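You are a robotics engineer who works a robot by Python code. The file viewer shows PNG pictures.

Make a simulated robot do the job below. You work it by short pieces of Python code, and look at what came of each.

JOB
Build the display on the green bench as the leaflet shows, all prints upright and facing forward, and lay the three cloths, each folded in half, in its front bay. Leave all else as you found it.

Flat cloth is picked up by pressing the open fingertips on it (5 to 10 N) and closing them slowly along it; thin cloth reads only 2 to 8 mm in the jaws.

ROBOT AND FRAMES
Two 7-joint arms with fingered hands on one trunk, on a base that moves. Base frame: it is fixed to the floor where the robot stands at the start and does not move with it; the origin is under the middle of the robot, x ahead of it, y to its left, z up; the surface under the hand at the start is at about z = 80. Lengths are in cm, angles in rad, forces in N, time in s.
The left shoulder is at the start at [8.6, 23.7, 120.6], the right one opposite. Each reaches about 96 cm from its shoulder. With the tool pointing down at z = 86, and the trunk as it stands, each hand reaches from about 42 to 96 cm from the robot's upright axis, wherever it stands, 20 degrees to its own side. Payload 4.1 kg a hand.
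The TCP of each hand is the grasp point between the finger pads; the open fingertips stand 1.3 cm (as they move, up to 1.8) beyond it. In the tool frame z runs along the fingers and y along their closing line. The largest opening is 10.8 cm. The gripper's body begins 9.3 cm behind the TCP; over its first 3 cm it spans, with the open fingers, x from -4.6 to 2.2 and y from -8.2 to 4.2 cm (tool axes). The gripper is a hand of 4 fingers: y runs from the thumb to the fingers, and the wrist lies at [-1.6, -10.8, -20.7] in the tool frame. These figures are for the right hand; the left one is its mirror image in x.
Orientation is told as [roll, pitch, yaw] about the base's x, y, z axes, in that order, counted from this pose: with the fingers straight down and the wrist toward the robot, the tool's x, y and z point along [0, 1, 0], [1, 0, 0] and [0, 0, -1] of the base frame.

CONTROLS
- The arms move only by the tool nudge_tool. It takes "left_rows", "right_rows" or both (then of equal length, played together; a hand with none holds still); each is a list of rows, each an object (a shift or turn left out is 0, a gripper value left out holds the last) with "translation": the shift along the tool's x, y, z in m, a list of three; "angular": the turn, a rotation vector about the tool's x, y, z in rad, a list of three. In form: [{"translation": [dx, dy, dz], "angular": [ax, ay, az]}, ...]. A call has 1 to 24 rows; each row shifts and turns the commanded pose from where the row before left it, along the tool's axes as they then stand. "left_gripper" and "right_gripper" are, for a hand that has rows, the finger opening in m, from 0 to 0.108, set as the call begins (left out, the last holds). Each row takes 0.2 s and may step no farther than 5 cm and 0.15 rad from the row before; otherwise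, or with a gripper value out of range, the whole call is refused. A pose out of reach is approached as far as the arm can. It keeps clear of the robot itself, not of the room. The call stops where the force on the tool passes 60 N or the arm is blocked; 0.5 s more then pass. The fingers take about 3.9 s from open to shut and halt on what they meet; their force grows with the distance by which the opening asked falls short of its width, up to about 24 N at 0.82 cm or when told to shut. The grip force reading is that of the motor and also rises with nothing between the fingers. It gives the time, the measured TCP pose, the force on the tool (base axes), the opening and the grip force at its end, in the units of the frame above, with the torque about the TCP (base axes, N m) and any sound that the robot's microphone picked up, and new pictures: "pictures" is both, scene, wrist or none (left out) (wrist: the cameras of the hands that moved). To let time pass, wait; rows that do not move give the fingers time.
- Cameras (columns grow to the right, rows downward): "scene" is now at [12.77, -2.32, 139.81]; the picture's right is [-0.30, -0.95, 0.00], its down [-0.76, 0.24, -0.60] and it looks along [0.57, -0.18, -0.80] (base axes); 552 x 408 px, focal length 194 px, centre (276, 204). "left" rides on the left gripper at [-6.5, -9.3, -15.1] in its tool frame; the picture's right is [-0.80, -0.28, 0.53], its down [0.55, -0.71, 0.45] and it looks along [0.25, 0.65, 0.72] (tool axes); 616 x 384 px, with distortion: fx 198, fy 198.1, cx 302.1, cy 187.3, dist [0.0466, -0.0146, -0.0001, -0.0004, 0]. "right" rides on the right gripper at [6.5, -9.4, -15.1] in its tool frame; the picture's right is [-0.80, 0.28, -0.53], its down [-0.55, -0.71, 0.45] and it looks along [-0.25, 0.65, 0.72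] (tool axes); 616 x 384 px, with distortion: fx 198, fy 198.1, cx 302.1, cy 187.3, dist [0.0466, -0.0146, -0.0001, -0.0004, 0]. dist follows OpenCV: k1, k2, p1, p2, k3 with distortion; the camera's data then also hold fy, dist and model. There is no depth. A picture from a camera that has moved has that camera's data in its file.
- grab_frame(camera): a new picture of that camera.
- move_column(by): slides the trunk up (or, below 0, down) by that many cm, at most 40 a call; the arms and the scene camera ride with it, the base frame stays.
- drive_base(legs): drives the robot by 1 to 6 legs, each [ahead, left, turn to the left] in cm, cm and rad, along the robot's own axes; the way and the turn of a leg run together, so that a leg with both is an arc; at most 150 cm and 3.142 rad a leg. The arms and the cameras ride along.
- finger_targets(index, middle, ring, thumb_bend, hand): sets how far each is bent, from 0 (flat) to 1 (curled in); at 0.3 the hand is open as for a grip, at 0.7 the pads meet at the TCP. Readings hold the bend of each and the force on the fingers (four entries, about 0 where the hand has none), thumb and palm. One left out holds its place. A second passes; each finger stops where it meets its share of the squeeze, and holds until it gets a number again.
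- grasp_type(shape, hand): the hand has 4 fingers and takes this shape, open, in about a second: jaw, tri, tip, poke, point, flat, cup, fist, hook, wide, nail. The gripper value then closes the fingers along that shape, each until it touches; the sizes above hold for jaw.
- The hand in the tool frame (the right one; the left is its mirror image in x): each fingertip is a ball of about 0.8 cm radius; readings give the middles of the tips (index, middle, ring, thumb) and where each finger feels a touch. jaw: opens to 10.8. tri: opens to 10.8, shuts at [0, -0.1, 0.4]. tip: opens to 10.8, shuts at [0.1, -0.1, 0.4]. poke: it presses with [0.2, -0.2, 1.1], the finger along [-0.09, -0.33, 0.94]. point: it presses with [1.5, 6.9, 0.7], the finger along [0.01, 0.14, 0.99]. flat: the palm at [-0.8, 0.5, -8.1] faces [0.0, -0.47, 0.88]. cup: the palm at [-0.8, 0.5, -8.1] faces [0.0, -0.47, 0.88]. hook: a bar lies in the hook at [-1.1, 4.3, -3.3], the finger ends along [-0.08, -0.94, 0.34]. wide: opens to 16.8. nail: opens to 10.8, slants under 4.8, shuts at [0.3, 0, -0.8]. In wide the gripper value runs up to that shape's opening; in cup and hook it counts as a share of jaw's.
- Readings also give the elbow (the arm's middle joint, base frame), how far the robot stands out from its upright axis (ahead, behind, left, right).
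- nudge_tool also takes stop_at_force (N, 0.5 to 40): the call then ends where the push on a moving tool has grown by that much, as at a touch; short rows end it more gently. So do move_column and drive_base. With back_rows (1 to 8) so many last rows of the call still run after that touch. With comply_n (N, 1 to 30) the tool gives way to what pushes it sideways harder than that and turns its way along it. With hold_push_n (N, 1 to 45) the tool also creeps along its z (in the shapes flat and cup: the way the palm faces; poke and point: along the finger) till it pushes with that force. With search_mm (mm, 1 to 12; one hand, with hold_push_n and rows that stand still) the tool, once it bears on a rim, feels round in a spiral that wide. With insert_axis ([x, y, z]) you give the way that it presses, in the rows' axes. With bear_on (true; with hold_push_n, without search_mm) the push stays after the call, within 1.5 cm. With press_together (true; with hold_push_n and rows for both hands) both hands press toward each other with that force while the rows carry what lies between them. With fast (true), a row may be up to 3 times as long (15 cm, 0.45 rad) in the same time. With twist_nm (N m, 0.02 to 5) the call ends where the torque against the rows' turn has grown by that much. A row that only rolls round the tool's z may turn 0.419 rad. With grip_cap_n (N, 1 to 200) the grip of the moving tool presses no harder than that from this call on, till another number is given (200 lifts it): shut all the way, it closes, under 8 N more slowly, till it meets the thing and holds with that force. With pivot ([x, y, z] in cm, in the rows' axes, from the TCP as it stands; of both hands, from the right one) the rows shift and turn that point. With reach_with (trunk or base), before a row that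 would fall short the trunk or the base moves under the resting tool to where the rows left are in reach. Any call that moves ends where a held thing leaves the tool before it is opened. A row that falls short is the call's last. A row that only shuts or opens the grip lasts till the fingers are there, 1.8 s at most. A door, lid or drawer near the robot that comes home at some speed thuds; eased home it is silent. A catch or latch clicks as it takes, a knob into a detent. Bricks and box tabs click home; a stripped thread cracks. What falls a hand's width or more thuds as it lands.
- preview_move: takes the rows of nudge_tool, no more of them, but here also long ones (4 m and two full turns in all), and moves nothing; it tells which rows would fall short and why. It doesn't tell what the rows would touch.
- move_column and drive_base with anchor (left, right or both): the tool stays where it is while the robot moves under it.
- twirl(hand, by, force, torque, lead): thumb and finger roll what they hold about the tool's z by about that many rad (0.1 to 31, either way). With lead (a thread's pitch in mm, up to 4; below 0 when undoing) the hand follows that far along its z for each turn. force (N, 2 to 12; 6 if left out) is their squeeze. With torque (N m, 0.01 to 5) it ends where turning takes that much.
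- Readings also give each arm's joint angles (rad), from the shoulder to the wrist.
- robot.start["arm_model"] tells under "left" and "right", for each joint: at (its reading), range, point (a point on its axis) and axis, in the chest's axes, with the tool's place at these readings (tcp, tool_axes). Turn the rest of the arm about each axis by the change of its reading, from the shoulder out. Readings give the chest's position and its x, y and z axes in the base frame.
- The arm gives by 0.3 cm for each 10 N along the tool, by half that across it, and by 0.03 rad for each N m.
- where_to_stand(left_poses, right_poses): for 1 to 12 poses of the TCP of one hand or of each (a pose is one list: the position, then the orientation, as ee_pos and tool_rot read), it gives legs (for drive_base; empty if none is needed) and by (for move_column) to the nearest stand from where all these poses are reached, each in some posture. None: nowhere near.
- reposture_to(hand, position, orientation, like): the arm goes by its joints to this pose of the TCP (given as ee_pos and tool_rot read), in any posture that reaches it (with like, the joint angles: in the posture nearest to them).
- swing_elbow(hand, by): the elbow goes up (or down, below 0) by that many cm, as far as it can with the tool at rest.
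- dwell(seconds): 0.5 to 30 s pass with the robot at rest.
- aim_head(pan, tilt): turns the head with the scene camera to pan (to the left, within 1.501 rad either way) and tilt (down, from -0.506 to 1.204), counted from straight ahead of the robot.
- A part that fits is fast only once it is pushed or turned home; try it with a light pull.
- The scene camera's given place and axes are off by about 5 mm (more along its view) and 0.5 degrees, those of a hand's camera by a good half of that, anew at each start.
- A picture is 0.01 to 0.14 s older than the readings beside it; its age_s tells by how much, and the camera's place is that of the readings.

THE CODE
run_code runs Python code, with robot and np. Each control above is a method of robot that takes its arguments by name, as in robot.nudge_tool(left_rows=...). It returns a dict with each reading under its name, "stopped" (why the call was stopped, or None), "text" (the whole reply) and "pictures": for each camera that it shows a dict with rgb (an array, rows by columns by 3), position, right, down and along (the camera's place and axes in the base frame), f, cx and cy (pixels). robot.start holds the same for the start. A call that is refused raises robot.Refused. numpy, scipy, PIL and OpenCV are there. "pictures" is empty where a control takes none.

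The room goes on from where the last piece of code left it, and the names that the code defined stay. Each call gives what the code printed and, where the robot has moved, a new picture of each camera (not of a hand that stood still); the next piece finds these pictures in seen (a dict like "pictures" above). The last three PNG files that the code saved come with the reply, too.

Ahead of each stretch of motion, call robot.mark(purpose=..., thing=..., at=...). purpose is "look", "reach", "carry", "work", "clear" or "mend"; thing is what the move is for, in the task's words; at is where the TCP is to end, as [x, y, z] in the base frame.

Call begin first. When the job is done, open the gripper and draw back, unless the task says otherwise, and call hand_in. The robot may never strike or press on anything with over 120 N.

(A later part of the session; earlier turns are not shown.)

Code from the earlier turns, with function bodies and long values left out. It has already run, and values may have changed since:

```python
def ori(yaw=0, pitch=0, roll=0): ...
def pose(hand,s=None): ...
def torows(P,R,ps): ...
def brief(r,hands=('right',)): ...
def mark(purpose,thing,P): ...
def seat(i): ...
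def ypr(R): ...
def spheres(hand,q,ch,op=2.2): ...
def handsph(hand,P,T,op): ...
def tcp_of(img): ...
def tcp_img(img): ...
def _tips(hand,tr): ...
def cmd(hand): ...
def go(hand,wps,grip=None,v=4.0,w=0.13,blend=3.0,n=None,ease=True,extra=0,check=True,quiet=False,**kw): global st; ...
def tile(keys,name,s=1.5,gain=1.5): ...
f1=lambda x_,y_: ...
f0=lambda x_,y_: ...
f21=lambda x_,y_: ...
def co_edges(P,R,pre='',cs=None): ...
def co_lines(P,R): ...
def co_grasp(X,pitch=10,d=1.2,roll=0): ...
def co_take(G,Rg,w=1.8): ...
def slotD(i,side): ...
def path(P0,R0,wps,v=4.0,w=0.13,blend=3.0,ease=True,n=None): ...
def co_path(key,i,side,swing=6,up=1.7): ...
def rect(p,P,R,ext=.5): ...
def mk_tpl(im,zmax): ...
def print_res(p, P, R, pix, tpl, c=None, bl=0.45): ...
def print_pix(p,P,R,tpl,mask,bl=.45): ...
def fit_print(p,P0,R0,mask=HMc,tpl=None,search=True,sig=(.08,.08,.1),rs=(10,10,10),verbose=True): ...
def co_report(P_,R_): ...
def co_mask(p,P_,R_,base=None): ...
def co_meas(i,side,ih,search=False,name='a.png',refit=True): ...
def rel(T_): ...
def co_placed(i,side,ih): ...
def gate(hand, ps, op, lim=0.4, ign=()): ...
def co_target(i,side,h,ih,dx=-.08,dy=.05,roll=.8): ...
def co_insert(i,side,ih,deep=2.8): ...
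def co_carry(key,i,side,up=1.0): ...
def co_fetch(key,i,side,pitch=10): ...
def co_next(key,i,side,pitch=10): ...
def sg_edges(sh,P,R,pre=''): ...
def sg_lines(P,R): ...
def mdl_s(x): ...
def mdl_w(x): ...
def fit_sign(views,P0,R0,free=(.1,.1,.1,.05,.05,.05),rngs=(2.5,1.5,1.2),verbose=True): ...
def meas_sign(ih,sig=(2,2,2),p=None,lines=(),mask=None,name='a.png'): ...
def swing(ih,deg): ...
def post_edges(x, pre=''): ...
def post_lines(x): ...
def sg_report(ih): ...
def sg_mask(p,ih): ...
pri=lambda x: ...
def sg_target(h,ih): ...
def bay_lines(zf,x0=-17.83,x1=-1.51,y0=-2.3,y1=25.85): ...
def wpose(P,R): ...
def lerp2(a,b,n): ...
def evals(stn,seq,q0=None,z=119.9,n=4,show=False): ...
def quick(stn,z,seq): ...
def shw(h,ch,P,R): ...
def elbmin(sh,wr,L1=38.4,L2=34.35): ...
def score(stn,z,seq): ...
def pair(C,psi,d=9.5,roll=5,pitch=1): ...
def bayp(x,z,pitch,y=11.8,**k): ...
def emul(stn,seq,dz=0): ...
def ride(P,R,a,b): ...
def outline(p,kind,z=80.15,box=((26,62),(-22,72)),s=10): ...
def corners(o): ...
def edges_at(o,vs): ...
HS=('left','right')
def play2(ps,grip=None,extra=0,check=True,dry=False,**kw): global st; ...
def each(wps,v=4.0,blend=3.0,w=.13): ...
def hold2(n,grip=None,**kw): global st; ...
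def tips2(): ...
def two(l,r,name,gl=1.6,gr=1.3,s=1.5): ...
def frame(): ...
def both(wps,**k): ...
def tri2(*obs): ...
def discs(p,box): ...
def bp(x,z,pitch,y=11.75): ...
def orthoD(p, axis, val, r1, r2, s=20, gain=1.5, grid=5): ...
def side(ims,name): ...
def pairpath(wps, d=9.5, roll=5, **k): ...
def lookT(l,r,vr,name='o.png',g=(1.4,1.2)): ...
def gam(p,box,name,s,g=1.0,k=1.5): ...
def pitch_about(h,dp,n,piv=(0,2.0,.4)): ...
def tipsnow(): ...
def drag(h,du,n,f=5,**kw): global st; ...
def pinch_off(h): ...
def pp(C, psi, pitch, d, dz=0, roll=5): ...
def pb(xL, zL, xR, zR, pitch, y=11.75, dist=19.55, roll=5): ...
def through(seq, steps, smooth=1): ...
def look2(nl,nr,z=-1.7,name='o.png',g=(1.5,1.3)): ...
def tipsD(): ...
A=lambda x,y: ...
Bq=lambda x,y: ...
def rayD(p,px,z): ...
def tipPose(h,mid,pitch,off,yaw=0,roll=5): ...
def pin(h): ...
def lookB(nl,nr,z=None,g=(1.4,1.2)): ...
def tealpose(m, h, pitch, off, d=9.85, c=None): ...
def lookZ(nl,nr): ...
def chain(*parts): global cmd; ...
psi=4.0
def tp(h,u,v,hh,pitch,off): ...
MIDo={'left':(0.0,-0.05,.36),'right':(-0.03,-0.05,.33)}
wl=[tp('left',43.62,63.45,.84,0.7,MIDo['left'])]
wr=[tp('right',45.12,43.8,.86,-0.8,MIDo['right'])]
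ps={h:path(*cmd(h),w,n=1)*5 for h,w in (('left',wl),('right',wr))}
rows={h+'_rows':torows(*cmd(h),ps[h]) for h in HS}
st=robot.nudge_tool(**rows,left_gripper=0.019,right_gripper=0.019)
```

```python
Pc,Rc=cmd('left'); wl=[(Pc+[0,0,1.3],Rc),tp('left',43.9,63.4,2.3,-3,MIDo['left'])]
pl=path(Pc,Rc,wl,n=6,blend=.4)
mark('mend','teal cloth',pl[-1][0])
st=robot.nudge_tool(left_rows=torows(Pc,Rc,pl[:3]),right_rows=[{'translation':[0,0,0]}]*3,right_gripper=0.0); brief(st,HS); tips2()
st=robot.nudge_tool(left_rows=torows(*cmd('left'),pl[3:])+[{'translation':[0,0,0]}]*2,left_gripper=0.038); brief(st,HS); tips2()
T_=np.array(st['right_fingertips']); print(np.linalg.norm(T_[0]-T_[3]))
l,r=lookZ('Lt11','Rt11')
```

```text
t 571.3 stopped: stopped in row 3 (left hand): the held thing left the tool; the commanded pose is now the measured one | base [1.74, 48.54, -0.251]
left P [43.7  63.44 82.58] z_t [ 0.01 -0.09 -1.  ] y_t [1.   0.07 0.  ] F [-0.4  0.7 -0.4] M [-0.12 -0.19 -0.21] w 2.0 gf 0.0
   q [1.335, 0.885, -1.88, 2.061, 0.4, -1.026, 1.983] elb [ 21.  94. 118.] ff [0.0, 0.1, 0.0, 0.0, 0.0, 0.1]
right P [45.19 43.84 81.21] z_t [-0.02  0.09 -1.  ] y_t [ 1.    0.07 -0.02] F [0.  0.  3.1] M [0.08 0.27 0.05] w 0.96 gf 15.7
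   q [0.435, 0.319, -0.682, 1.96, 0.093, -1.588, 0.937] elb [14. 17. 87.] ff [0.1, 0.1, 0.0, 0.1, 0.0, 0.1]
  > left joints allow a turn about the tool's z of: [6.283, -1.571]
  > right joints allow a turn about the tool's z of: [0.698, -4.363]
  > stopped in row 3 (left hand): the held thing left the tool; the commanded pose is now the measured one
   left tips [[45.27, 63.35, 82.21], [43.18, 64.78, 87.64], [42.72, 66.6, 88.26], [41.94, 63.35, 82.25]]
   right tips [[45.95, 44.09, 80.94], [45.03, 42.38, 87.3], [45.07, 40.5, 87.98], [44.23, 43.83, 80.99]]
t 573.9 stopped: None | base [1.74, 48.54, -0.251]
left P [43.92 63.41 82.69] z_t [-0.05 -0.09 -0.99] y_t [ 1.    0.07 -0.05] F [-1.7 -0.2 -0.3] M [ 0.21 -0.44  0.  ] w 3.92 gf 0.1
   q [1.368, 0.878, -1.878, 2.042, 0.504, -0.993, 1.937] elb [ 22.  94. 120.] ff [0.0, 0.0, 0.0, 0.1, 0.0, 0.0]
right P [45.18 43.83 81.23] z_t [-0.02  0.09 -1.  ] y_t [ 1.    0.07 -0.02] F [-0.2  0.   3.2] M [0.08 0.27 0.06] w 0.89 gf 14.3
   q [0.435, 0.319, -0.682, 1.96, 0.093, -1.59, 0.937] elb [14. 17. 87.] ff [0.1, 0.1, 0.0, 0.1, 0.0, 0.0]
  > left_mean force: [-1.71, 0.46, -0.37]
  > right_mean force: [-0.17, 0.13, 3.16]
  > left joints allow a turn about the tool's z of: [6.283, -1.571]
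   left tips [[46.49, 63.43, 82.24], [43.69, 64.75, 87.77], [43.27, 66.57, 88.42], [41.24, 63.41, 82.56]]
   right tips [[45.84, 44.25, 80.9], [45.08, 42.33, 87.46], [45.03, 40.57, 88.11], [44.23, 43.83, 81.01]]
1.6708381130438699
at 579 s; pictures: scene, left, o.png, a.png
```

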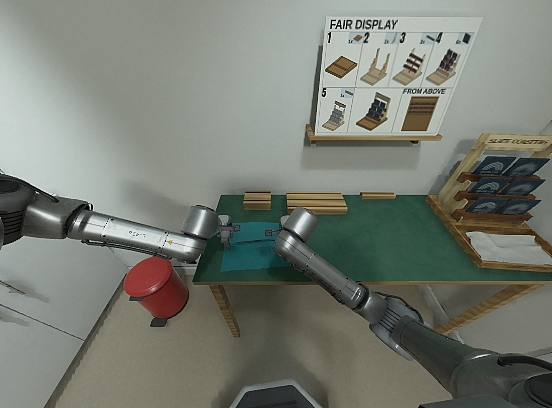

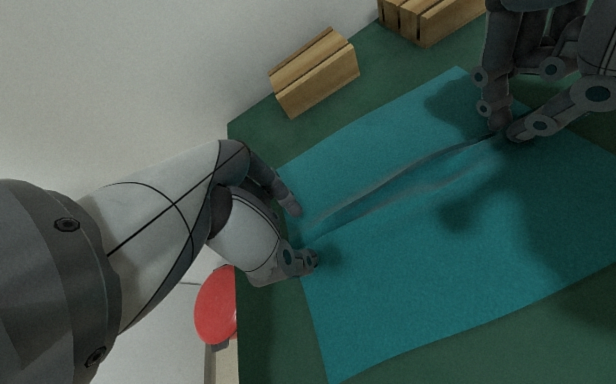

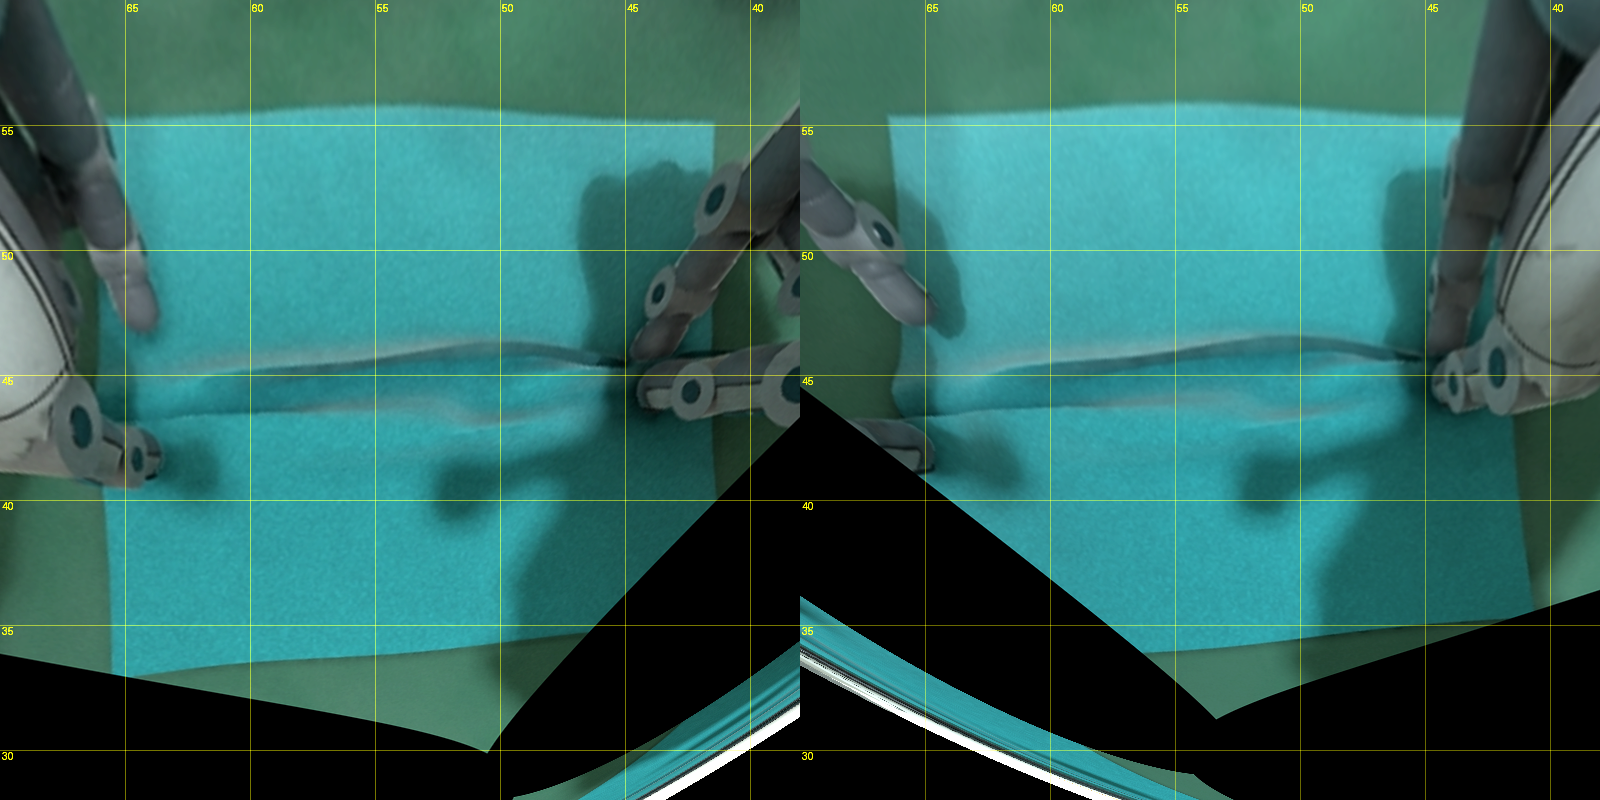

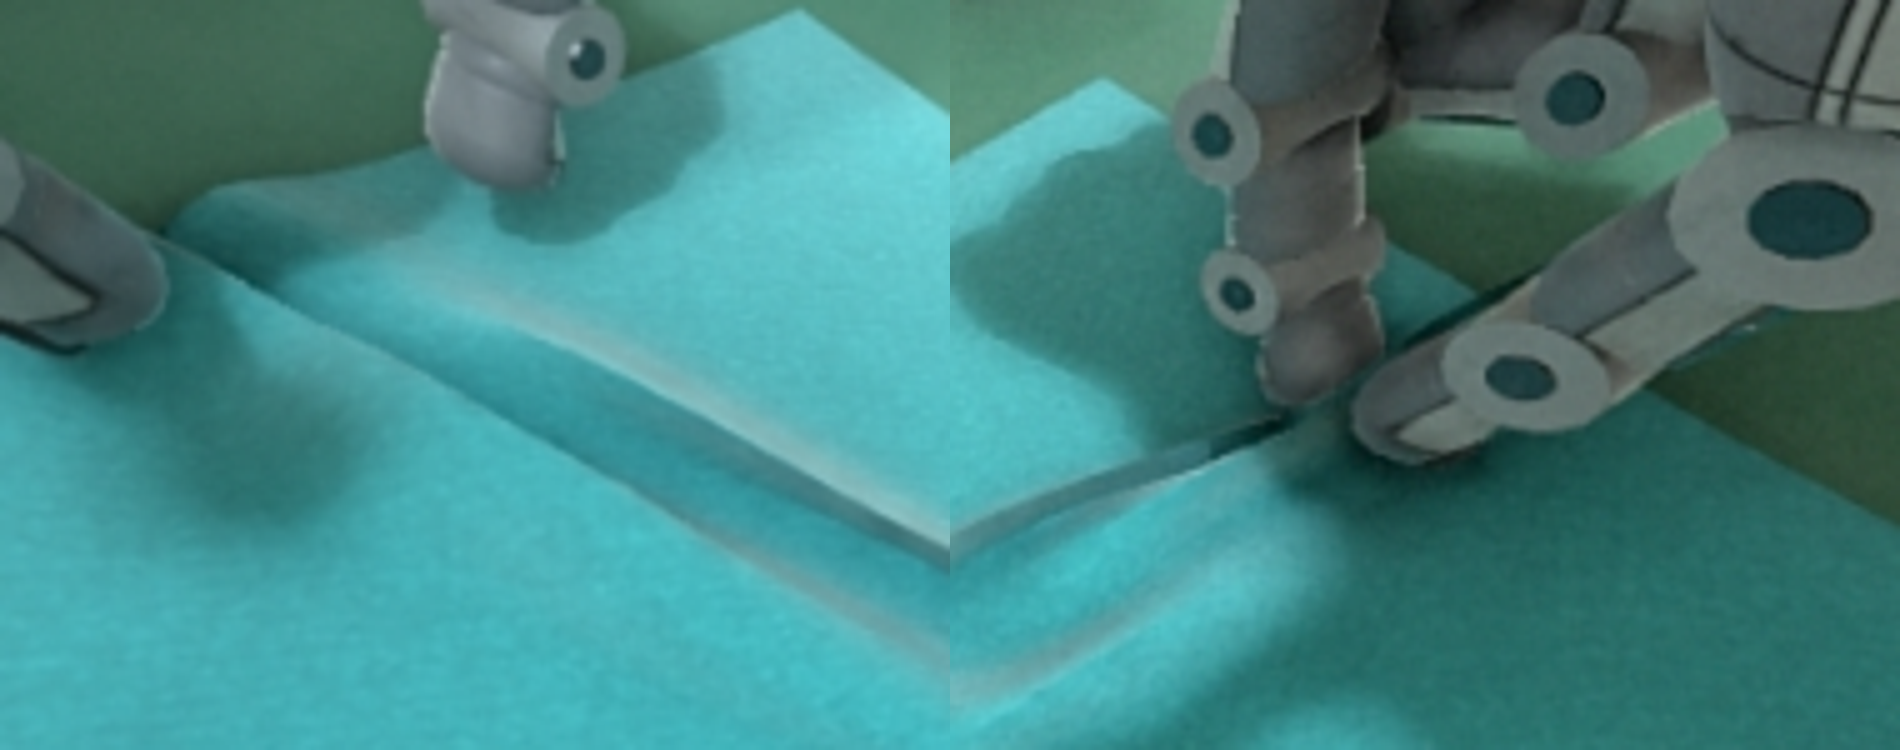

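```python
l,r=lookZ('Lt12','Rt12'); two(l,r,'two.png',gl=1.7,gr=1.5)
tips2(); brief(st,HS)
for h in HS: print(h, cmd(h)[0].round(2), ypr(cmd(h)[1]), st[h+'_fingertips'])
```

```text
left tips [[46.49, 63.43, 82.24], [43.69, 64.75, 87.77], [43.27, 66.57, 88.42], [41.24, 63.41, 82.56]]
   right tips [[45.84, 44.25, 80.9], [45.08, 42.33, 87.46], [45.03, 40.57, 88.11], [44.23, 43.83, 81.01]]
t 573.9 stopped: None | base [1.74, 48.54, -0.251]
left P [43.92 63.41 82.69] z_t [-0.05 -0.09 -0.99] y_t [ 1.    0.07 -0.05] F [-1.7 -0.2 -0.3] M [ 0.21 -0.44  0.  ] w 3.92 gf 0.1
   q [1.368, 0.878, -1.878, 2.042, 0.504, -0.993, 1.937] elb [ 22.  94. 120.] ff [0.0, 0.0, 0.0, 0.1, 0.0, 0.0]
right P [45.18 43.83 81.23] z_t [-0.02  0.09 -1.  ] y_t [ 1.    0.07 -0.02] F [-0.2  0.   3.2] M [0.08 0.27 0.06] w 0.89 gf 14.3
   q [0.435, 0.319, -0.682, 1.96, 0.093, -1.59, 0.937] elb [14. 17. 87.] ff [0.1, 0.1, 0.0, 0.1, 0.0, 0.0]
  > left_mean force: [-1.71, 0.46, -0.37]
  > right_mean force: [-0.17, 0.13, 3.16]
  > left joints allow a turn about the tool's z of: [6.283, -1.571]
left [43.95 63.41 82.57] [ 4. -3. -5.] [[-0.13, 2.58, 0.32], [0.92, -0.41, -5.16], [2.7, -0.74, -5.95], [0.21, -2.66, 0.26]]
right [45.21 43.78 81.26] [ 4.1 -0.9  4.9] [[0.34, 0.69, 0.35], [-0.95, -0.31, -6.33], [-2.64, -0.49, -7.13], [0.04, -0.95, 0.24]]
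at 588 s; pictures: scene, o.png, a.png, two.png
```

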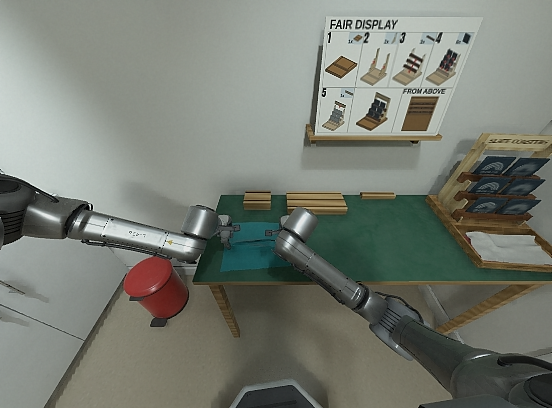

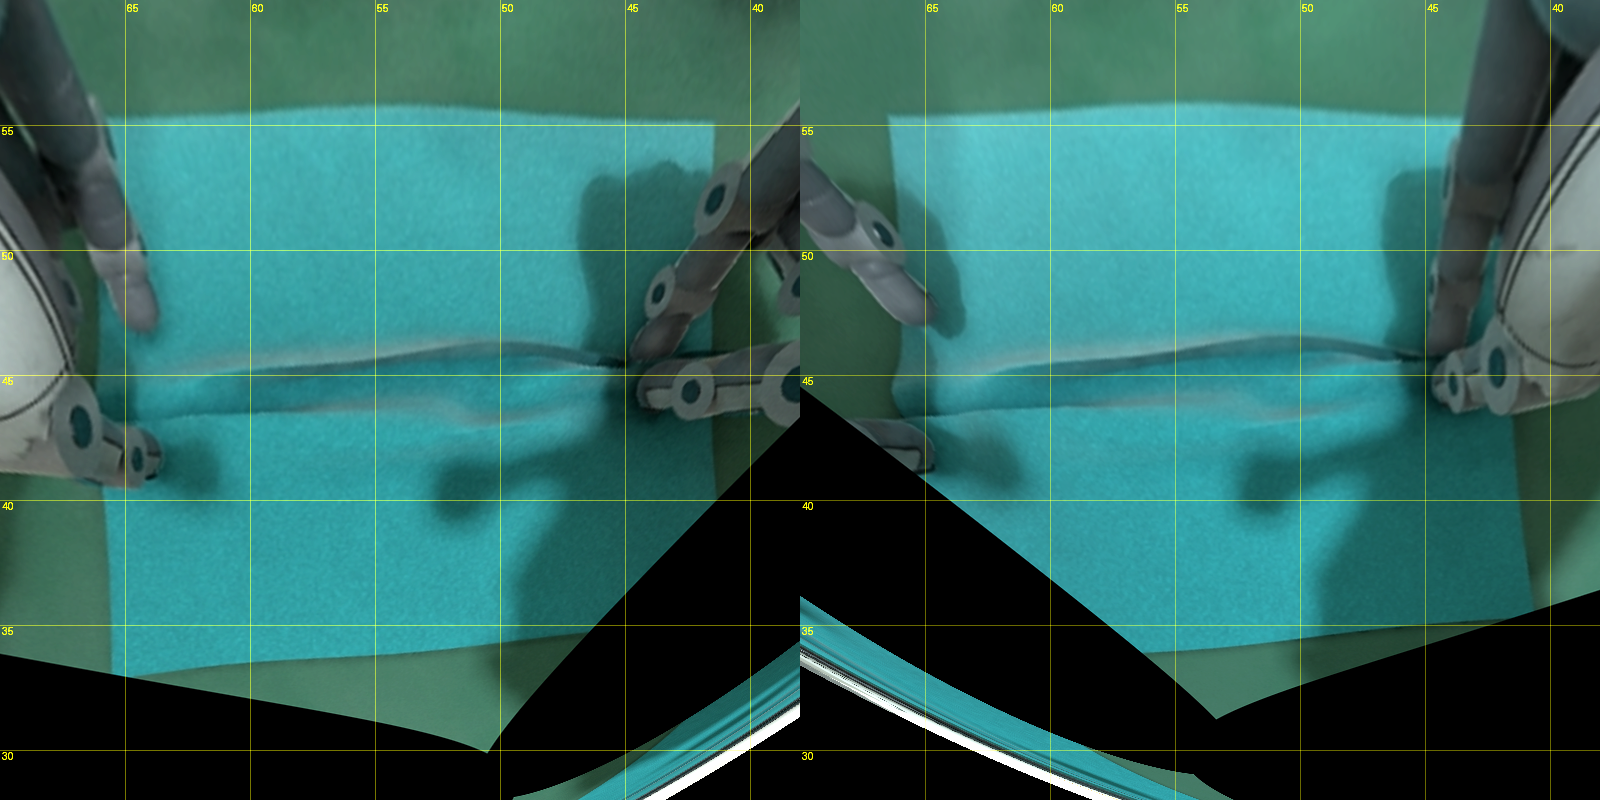

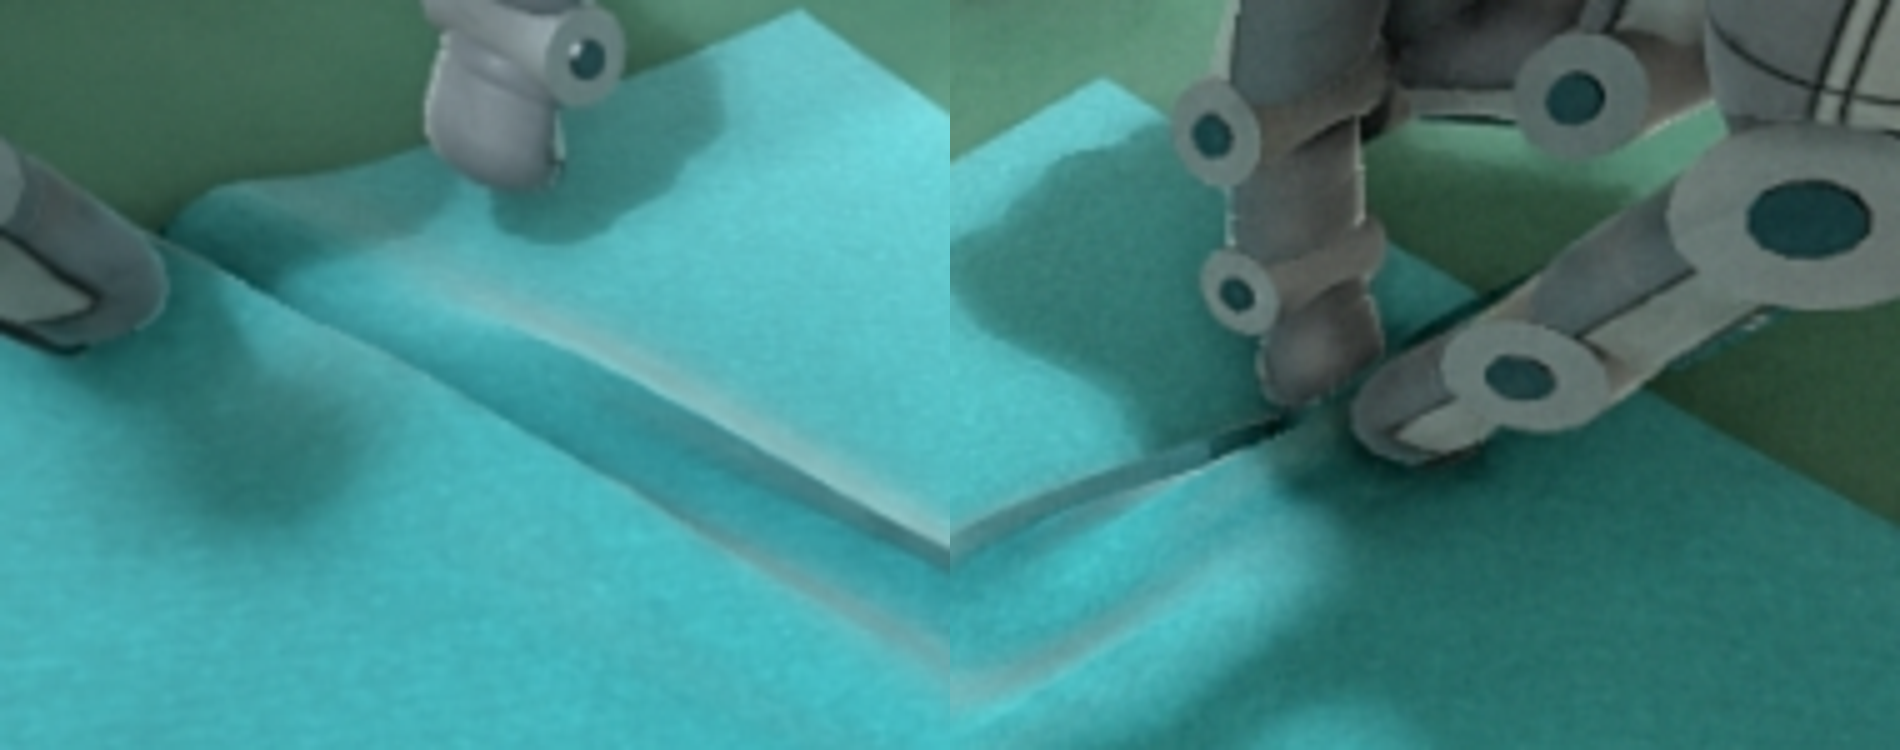

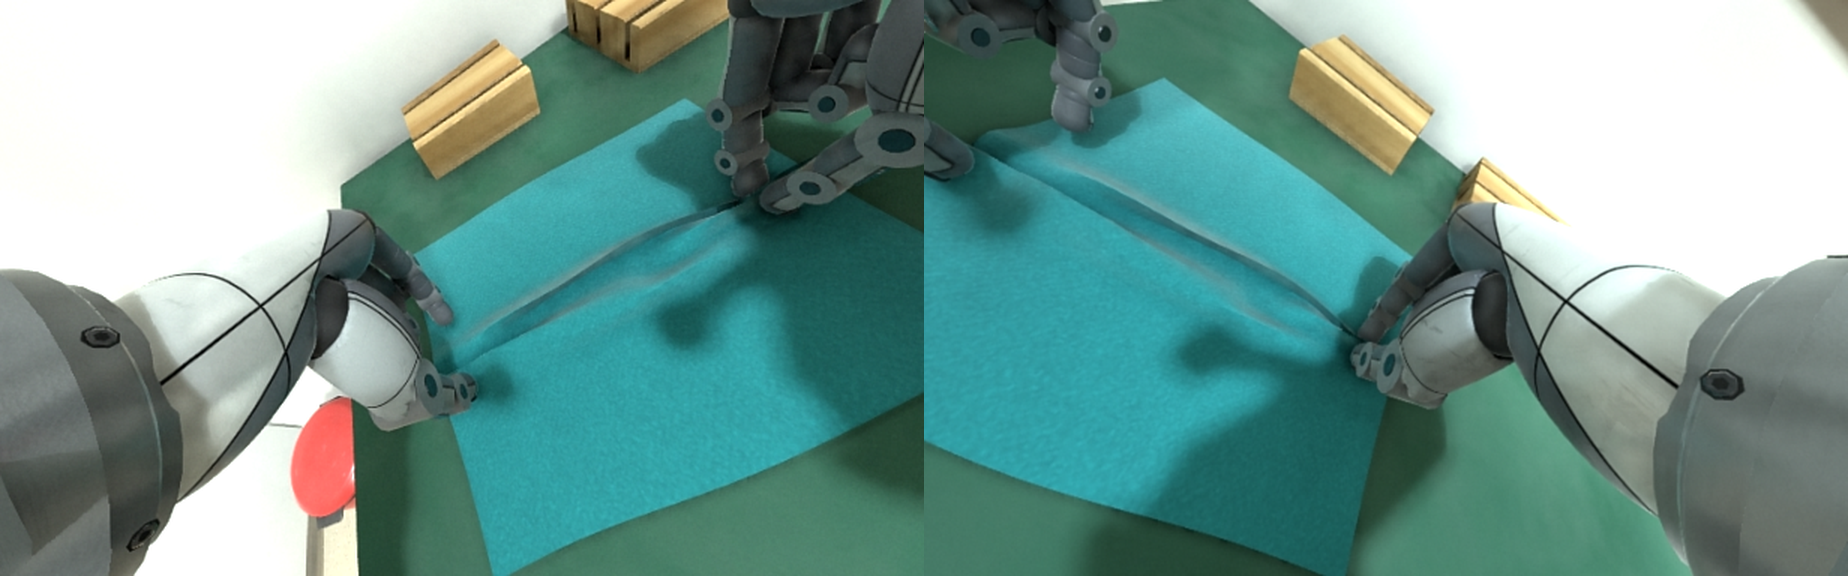

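```python
def one(h,*poses):
    o='right' if h=='left' else 'left'; c=cmd(o); return [{h:p,o:c} for p in poses]
def play1(h,ps,grip=None,extra=0,**kw):
    global st
    rows=torows(*cmd(h),ps[h])+[{'translation':[0,0,0]}]*extra; assert len(rows)<=24,len(rows)
    a={h+'_rows':rows}; t=robot.preview_move(**a)['text']; assert t.startswith('every row'),t
    if grip is not None: a[h+'_gripper']=grip/100
    st=robot.nudge_tool(**a,**kw); brief(st,HS); tips2(); return st
IL=[-0.13,2.58,0.32]
p1=tp('left',46.7,63.45,0.78,-5,IL); p2=tp('left',43.95,63.26,0.78,-5,IL)
ps=chain((one('left',p1),[3],0),(one('left',p2),[7],0))
mark('work','pleat the teal cloth for the left pinch',p2[0])
play1('left',ps,extra=1)
l,r=lookZ('Lt13','Rt13')
```

```text
t 592.0 stopped: None | base [1.74, 48.54, -0.251]
left P [41.47 63.21 81.53] z_t [-0.08 -0.09 -0.99] y_t [ 0.99  0.07 -0.08] F [ 2.8 -0.3  2.8] M [0.31 0.08 0.09] w 3.89 gf 0.0
   q [1.346, 0.881, -1.89, 2.086, 0.489, -1.018, 1.962] elb [ 21.  94. 119.] ff [0.0, 0.0, 0.0, 0.1, 0.0, 0.1]
right P [45.18 43.83 81.23] z_t [-0.02  0.09 -1.  ] y_t [ 1.    0.07 -0.02] F [-0.2  0.2  3.2] M [0.08 0.27 0.04] w 0.89 gf 14.9
   q [0.435, 0.319, -0.682, 1.96, 0.093, -1.588, 0.937] elb [14. 17. 87.] ff [0.0, 0.0, 0.1, 0.0, 0.0, 0.0]
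  > left joints allow a turn about the tool's z of: [6.283, -1.571]
   left tips [[43.94, 63.36, 80.95], [41.39, 64.56, 86.61], [40.98, 66.38, 87.27], [38.79, 63.2, 81.48]]
   right tips [[45.84, 44.25, 80.9], [45.08, 42.33, 87.46], [45.03, 40.57, 88.11], [44.23, 43.83, 81.01]]
at 592 s; pictures: scene, left, o.png, a.png
```

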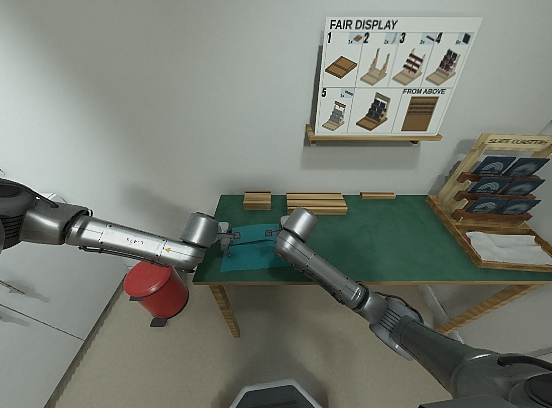

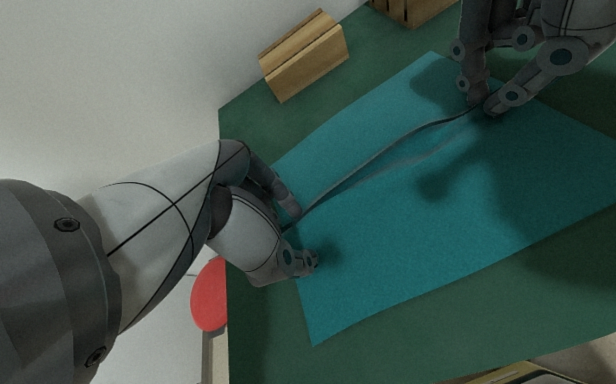

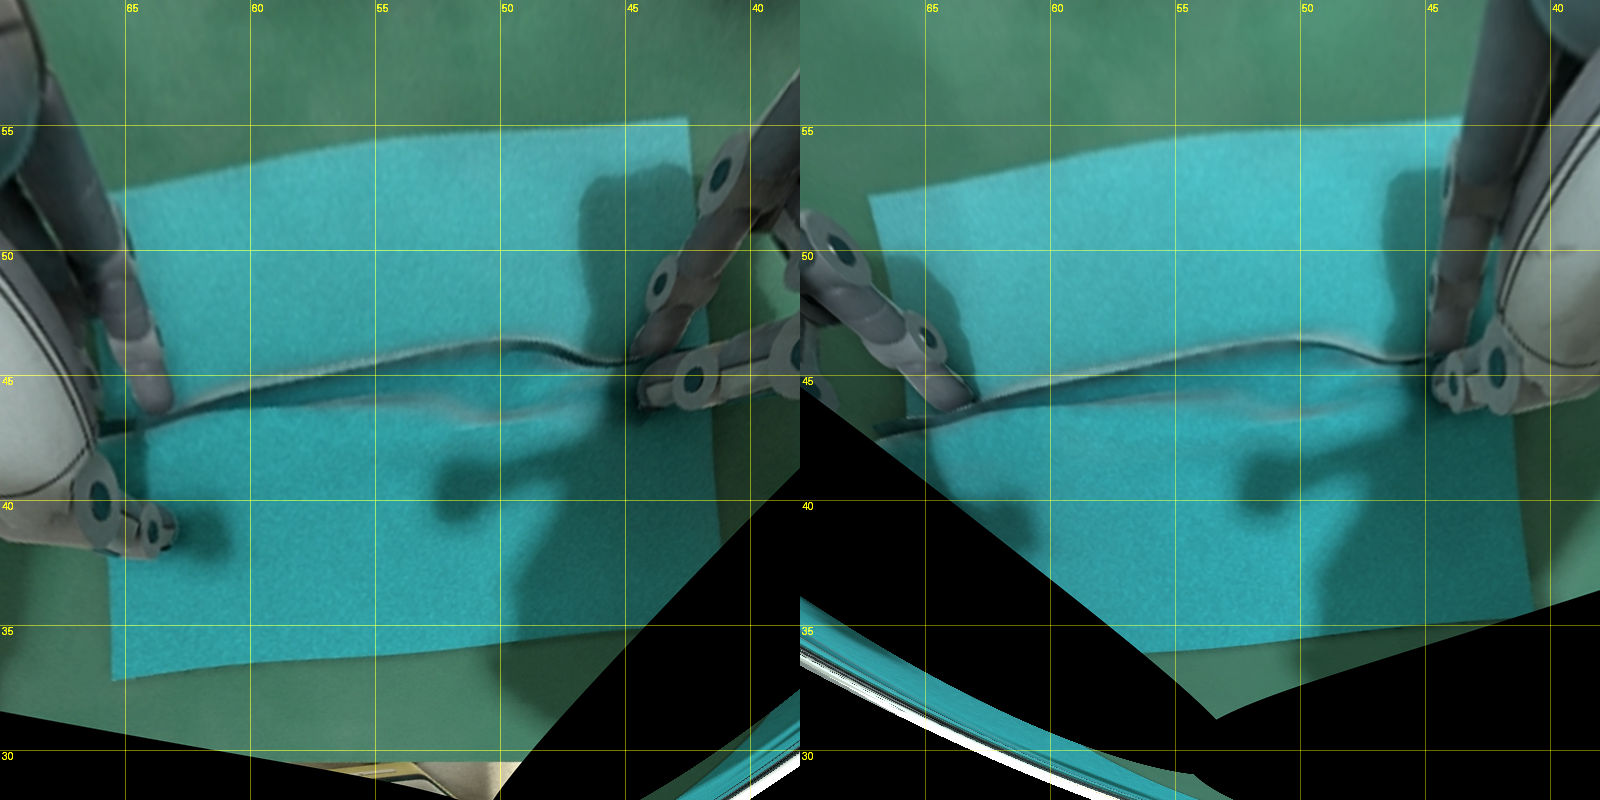

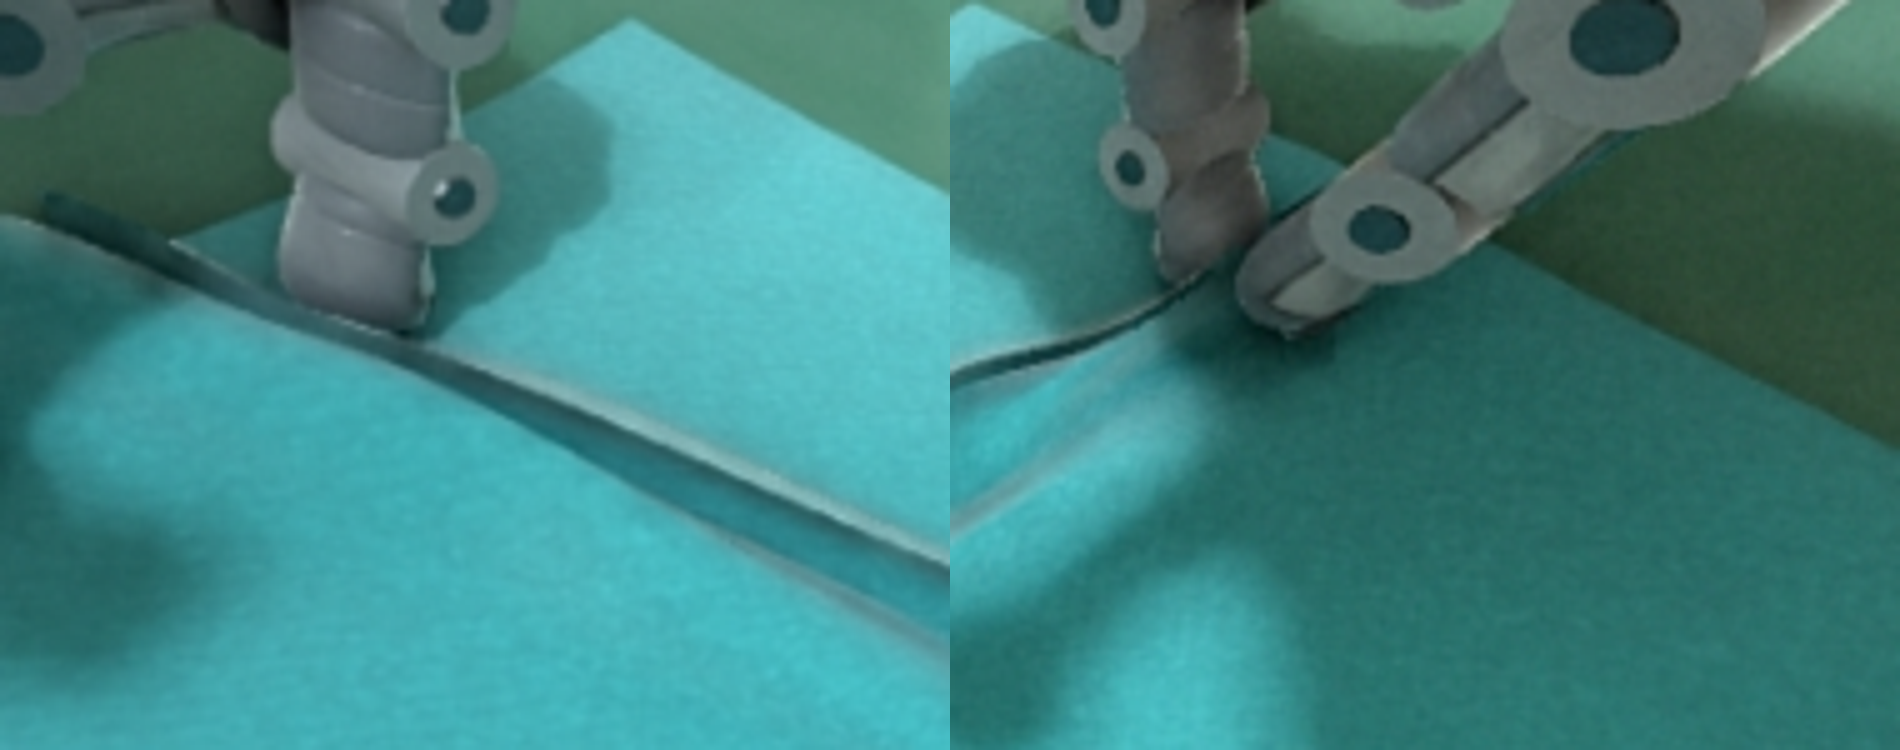

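```python
IL=st['left_fingertips'][0]; print(IL)
p1=tp('left',44.05,63.36,1.05,-1.5,IL)
mark('reach','pinch the teal cloth at its middle (left)',tp('left',42.8,63.3,1.02,-1,MIDo['left'])[0])
play1('left',through(one('left',p1),[1],0))
p2=tp('left',42.8,63.3,1.0,-1,MIDo['left'])
P0,R0=cmd('left'); ps={'left':[(P0+(p2[0]-P0)*k/5,p2[1]) for k in range(1,6)]}
play1('left',ps,grip=0,extra=6,grip_cap_n=15)
T_=np.array(st['left_fingertips']); print('tipdist',np.linalg.norm(T_[0]-T_[3]),T_)
l,r=lookZ('Lt14','Rt14')
```

```text
[0.01, 2.52, 0.37]
t 593.1 stopped: None | base [1.74, 48.54, -0.251]
left P [41.57 63.22 81.53] z_t [-0.02 -0.09 -0.99] y_t [ 1.    0.07 -0.03] F [-0.2  0.  -1.3] M [ 0.03 -0.32 -0.13] w 3.7 gf 0.1
   q [1.312, 0.887, -1.885, 2.096, 0.394, -1.049, 1.995] elb [ 21.  95. 118.] ff [0.1, 0.0, 0.0, 0.0, 0.0, 0.0]
right P [45.19 43.84 81.23] z_t [-0.02  0.09 -1.  ] y_t [ 1.    0.07 -0.02] F [-0.3  0.1  3.1] M [0.08 0.27 0.05] w 0.89 gf 14.8
   q [0.435, 0.319, -0.682, 1.96, 0.093, -1.588, 0.937] elb [14. 17. 87.] ff [0.1, 0.0, 0.1, 0.0, 0.0, 0.0]
  > left joints allow a turn about the tool's z of: [6.283, -1.571]
   left tips [[44.15, 63.38, 80.95], [41.21, 64.59, 86.6], [40.78, 66.4, 87.23], [38.89, 63.22, 81.33]]
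   right tips [[45.85, 44.25, 80.9], [45.09, 42.33, 87.46], [45.04, 40.57, 88.11], [44.23, 43.83, 81.01]]
t 595.9 stopped: None | base [1.74, 48.54, -0.251]
left P [42.82 63.29 81.57] z_t [-0.01 -0.09 -1.  ] y_t [ 1.    0.07 -0.02] F [-0.9 -1.7  3.2] M [ 0.25 -0.15 -0.02] w 0.0 gf 14.4
   q [1.314, 0.88, -1.874, 2.061, 0.403, -1.025, 1.979] elb [ 21.  94. 118.] ff [0.0, 0.0, 0.0, 0.0, 0.1, 0.0]
right P [45.17 43.83 81.23] z_t [-0.02  0.09 -1.  ] y_t [ 1.    0.07 -0.02] F [-0.   0.3  3.2] M [0.07 0.26 0.05] w 0.89 gf 14.3
   q [0.435, 0.319, -0.682, 1.958, 0.093, -1.588, 0.937] elb [14. 17. 87.] ff [0.0, 0.1, 0.1, 0.1, 0.1, 0.0]
  > left_mean force: [-1.15, -1.22, 2.45]
  > right_mean force: [0.04, 0.2, 3.12]
  > left joints allow a turn about the tool's z of: [6.283, -1.571]
   left tips [[43.25, 63.12, 81.07], [42.42, 64.68, 87.63], [42.11, 66.52, 88.33], [41.69, 63.16, 81.13]]
   right tips [[45.83, 44.25, 80.9], [45.07, 42.33, 87.46], [45.02, 40.57, 88.11], [44.22, 43.82, 81.01]]
tipdist 1.5577547945681307 [[-0.15  0.42  0.51]
 [ 0.86 -0.43 -6.16]
 [ 2.64 -0.63 -7.02]
 [ 0.   -1.13  0.47]]
at 596 s; pictures: scene, left, o.png, a.png
```

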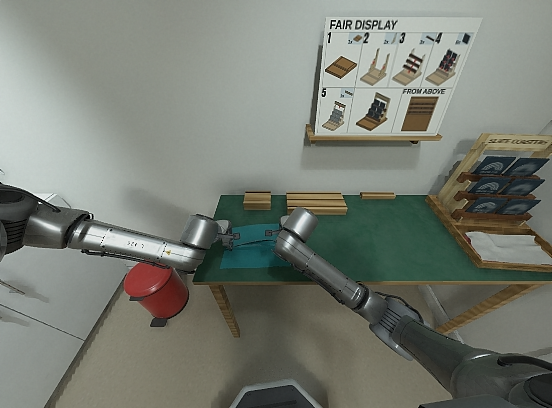

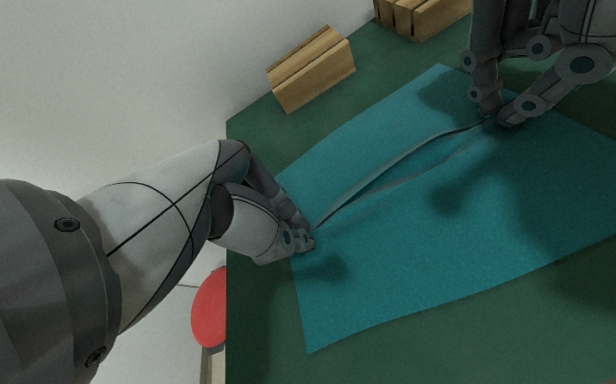

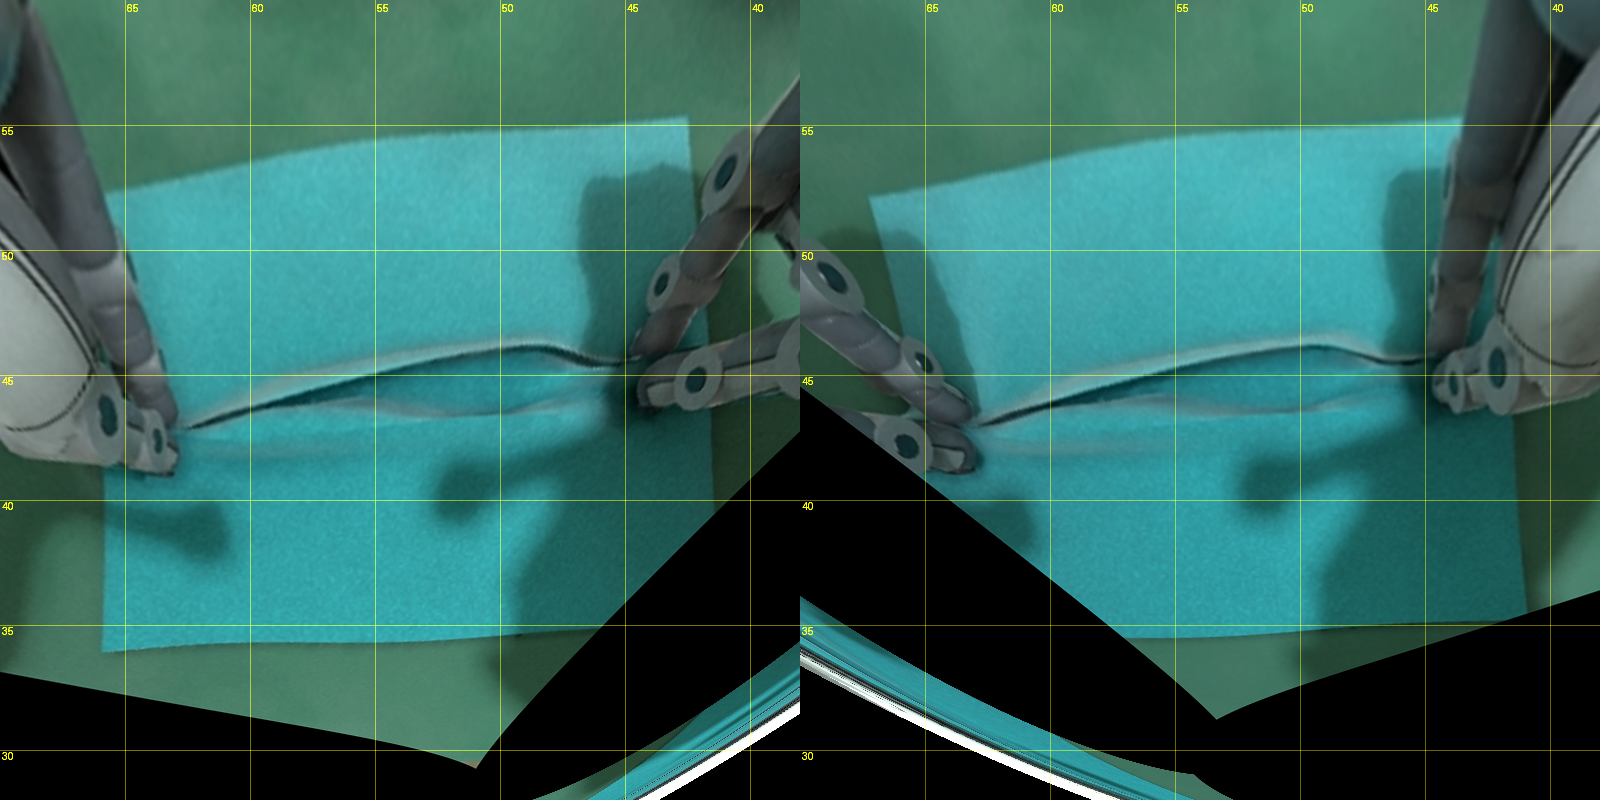

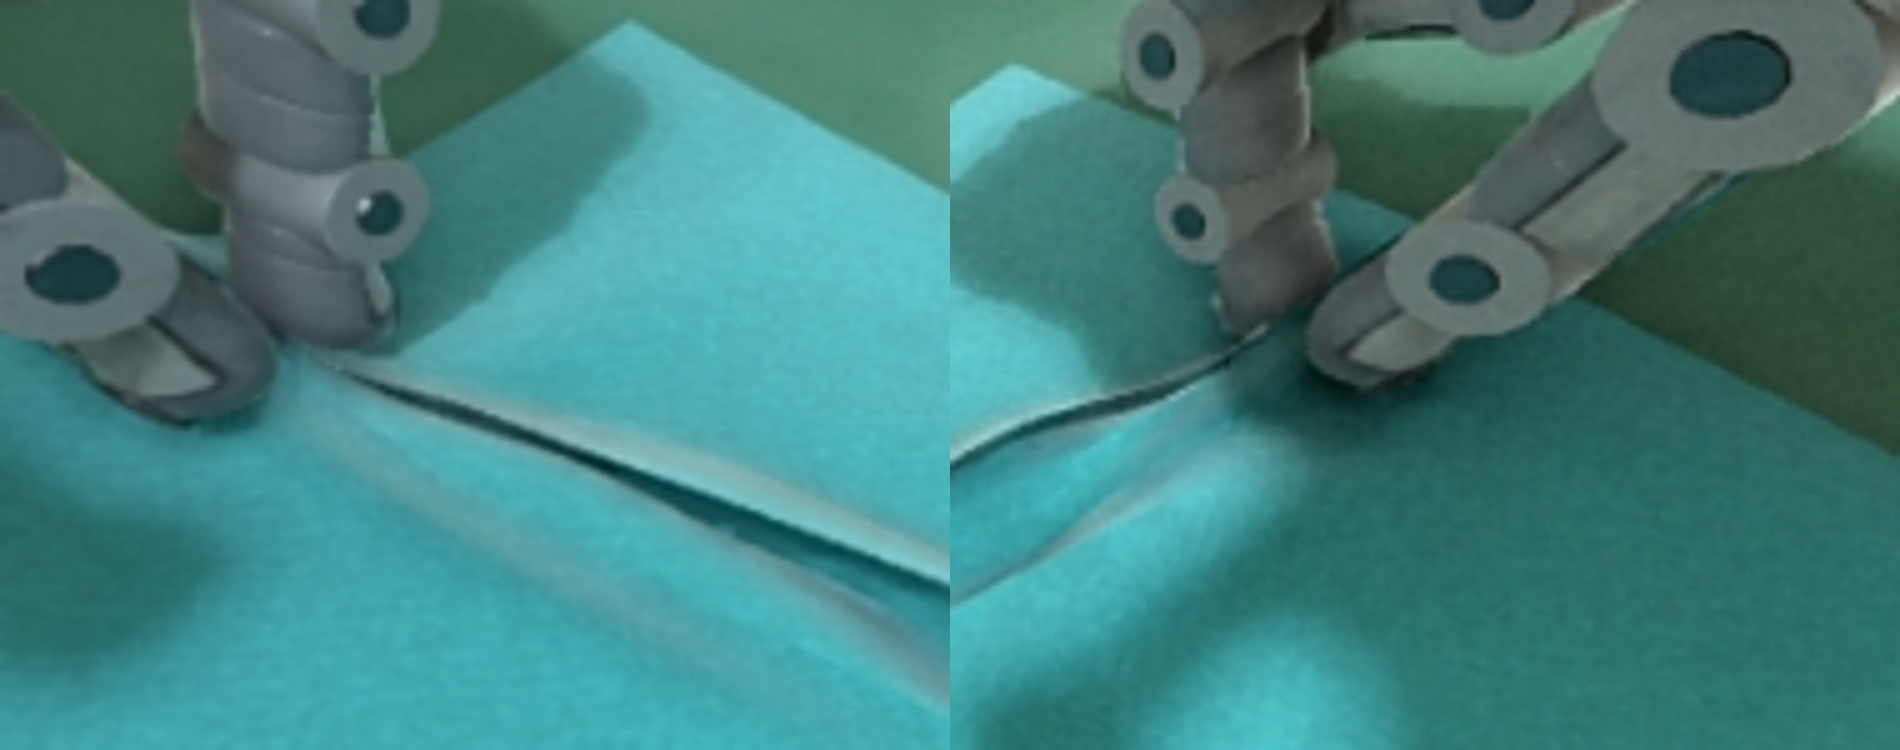

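```python
PO={h:pinch_off(h) for h in HS}
pn={h:pose(h)[0]+pose(h)[1]@PO[h] for h in HS}; print(pn, np.linalg.norm(pn['left']-pn['right']))
c={h:cmd(h) for h in HS}
tg={h:(c[h][0]+[0,0,4.2],c[h][1]) for h in HS}
mark('work','lift the teal cloth by its middle to fold it',tg['right'][0]+[0,0,12])
play2(through([tg],[6],0))
tips2()
for h in HS:
    T_=np.array(st[h+'_fingertips']); print(h,'tipdist',np.linalg.norm(T_[0]-T_[3]))
l,r=lookZ('Lt15','Rt15'); two(l,r,'two.png',gl=1.7,gr=1.5)
```

```text
{'left': array([42.47, 63.14, 81.1 ]), 'right': array([45.02, 44.03, 80.95])} 19.2777346317853
rows 8 max step 0.7 cm 0.00 rad every row is in reach
t 598.2 stopped: None | base [1.74, 48.54, -0.251]
left P [42.86 63.36 85.58] z_t [-0.01 -0.09 -1.  ] y_t [ 1.    0.07 -0.02] F [-2.3 -0.3 -2.1] M [ 0.1  -0.45 -0.03] w 0.0 gf 14.9
   q [1.389, 0.922, -1.862, 2.131, 0.483, -1.045, 1.96] elb [ 21.  95. 121.] ff [0.0, 0.0, 0.0, 0.0, 0.0, 0.0]
right P [45.17 43.84 85.4 ] z_t [-0.02  0.09 -1.  ] y_t [ 1.    0.07 -0.02] F [-0.8  0.  -0.1] M [ 0.33 -0.08 -0.06] w 0.89 gf 15.0
   q [0.485, 0.312, -0.646, 2.025, 0.131, -1.7, 0.925] elb [16. 17. 88.] ff [0.0, 0.0, 0.1, 0.0, 0.0, 0.0]
  > left joints allow a turn about the tool's z of: [6.283, -1.571]
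  > right joints allow a turn about the tool's z of: [0.698, -4.363]
   left tips [[43.2, 63.17, 85.12], [42.6, 64.9, 91.83], [42.35, 66.61, 92.44], [41.63, 63.2, 85.13]]
   right tips [[45.82, 44.26, 85.07], [45.06, 42.34, 91.63], [45.02, 40.58, 92.28], [44.38, 43.92, 85.2]]
left tipdist 1.5762613996415697
right tipdist 1.4920455757114124
at 603 s; pictures: scene, right, left, o.png, a.png, two.png
```

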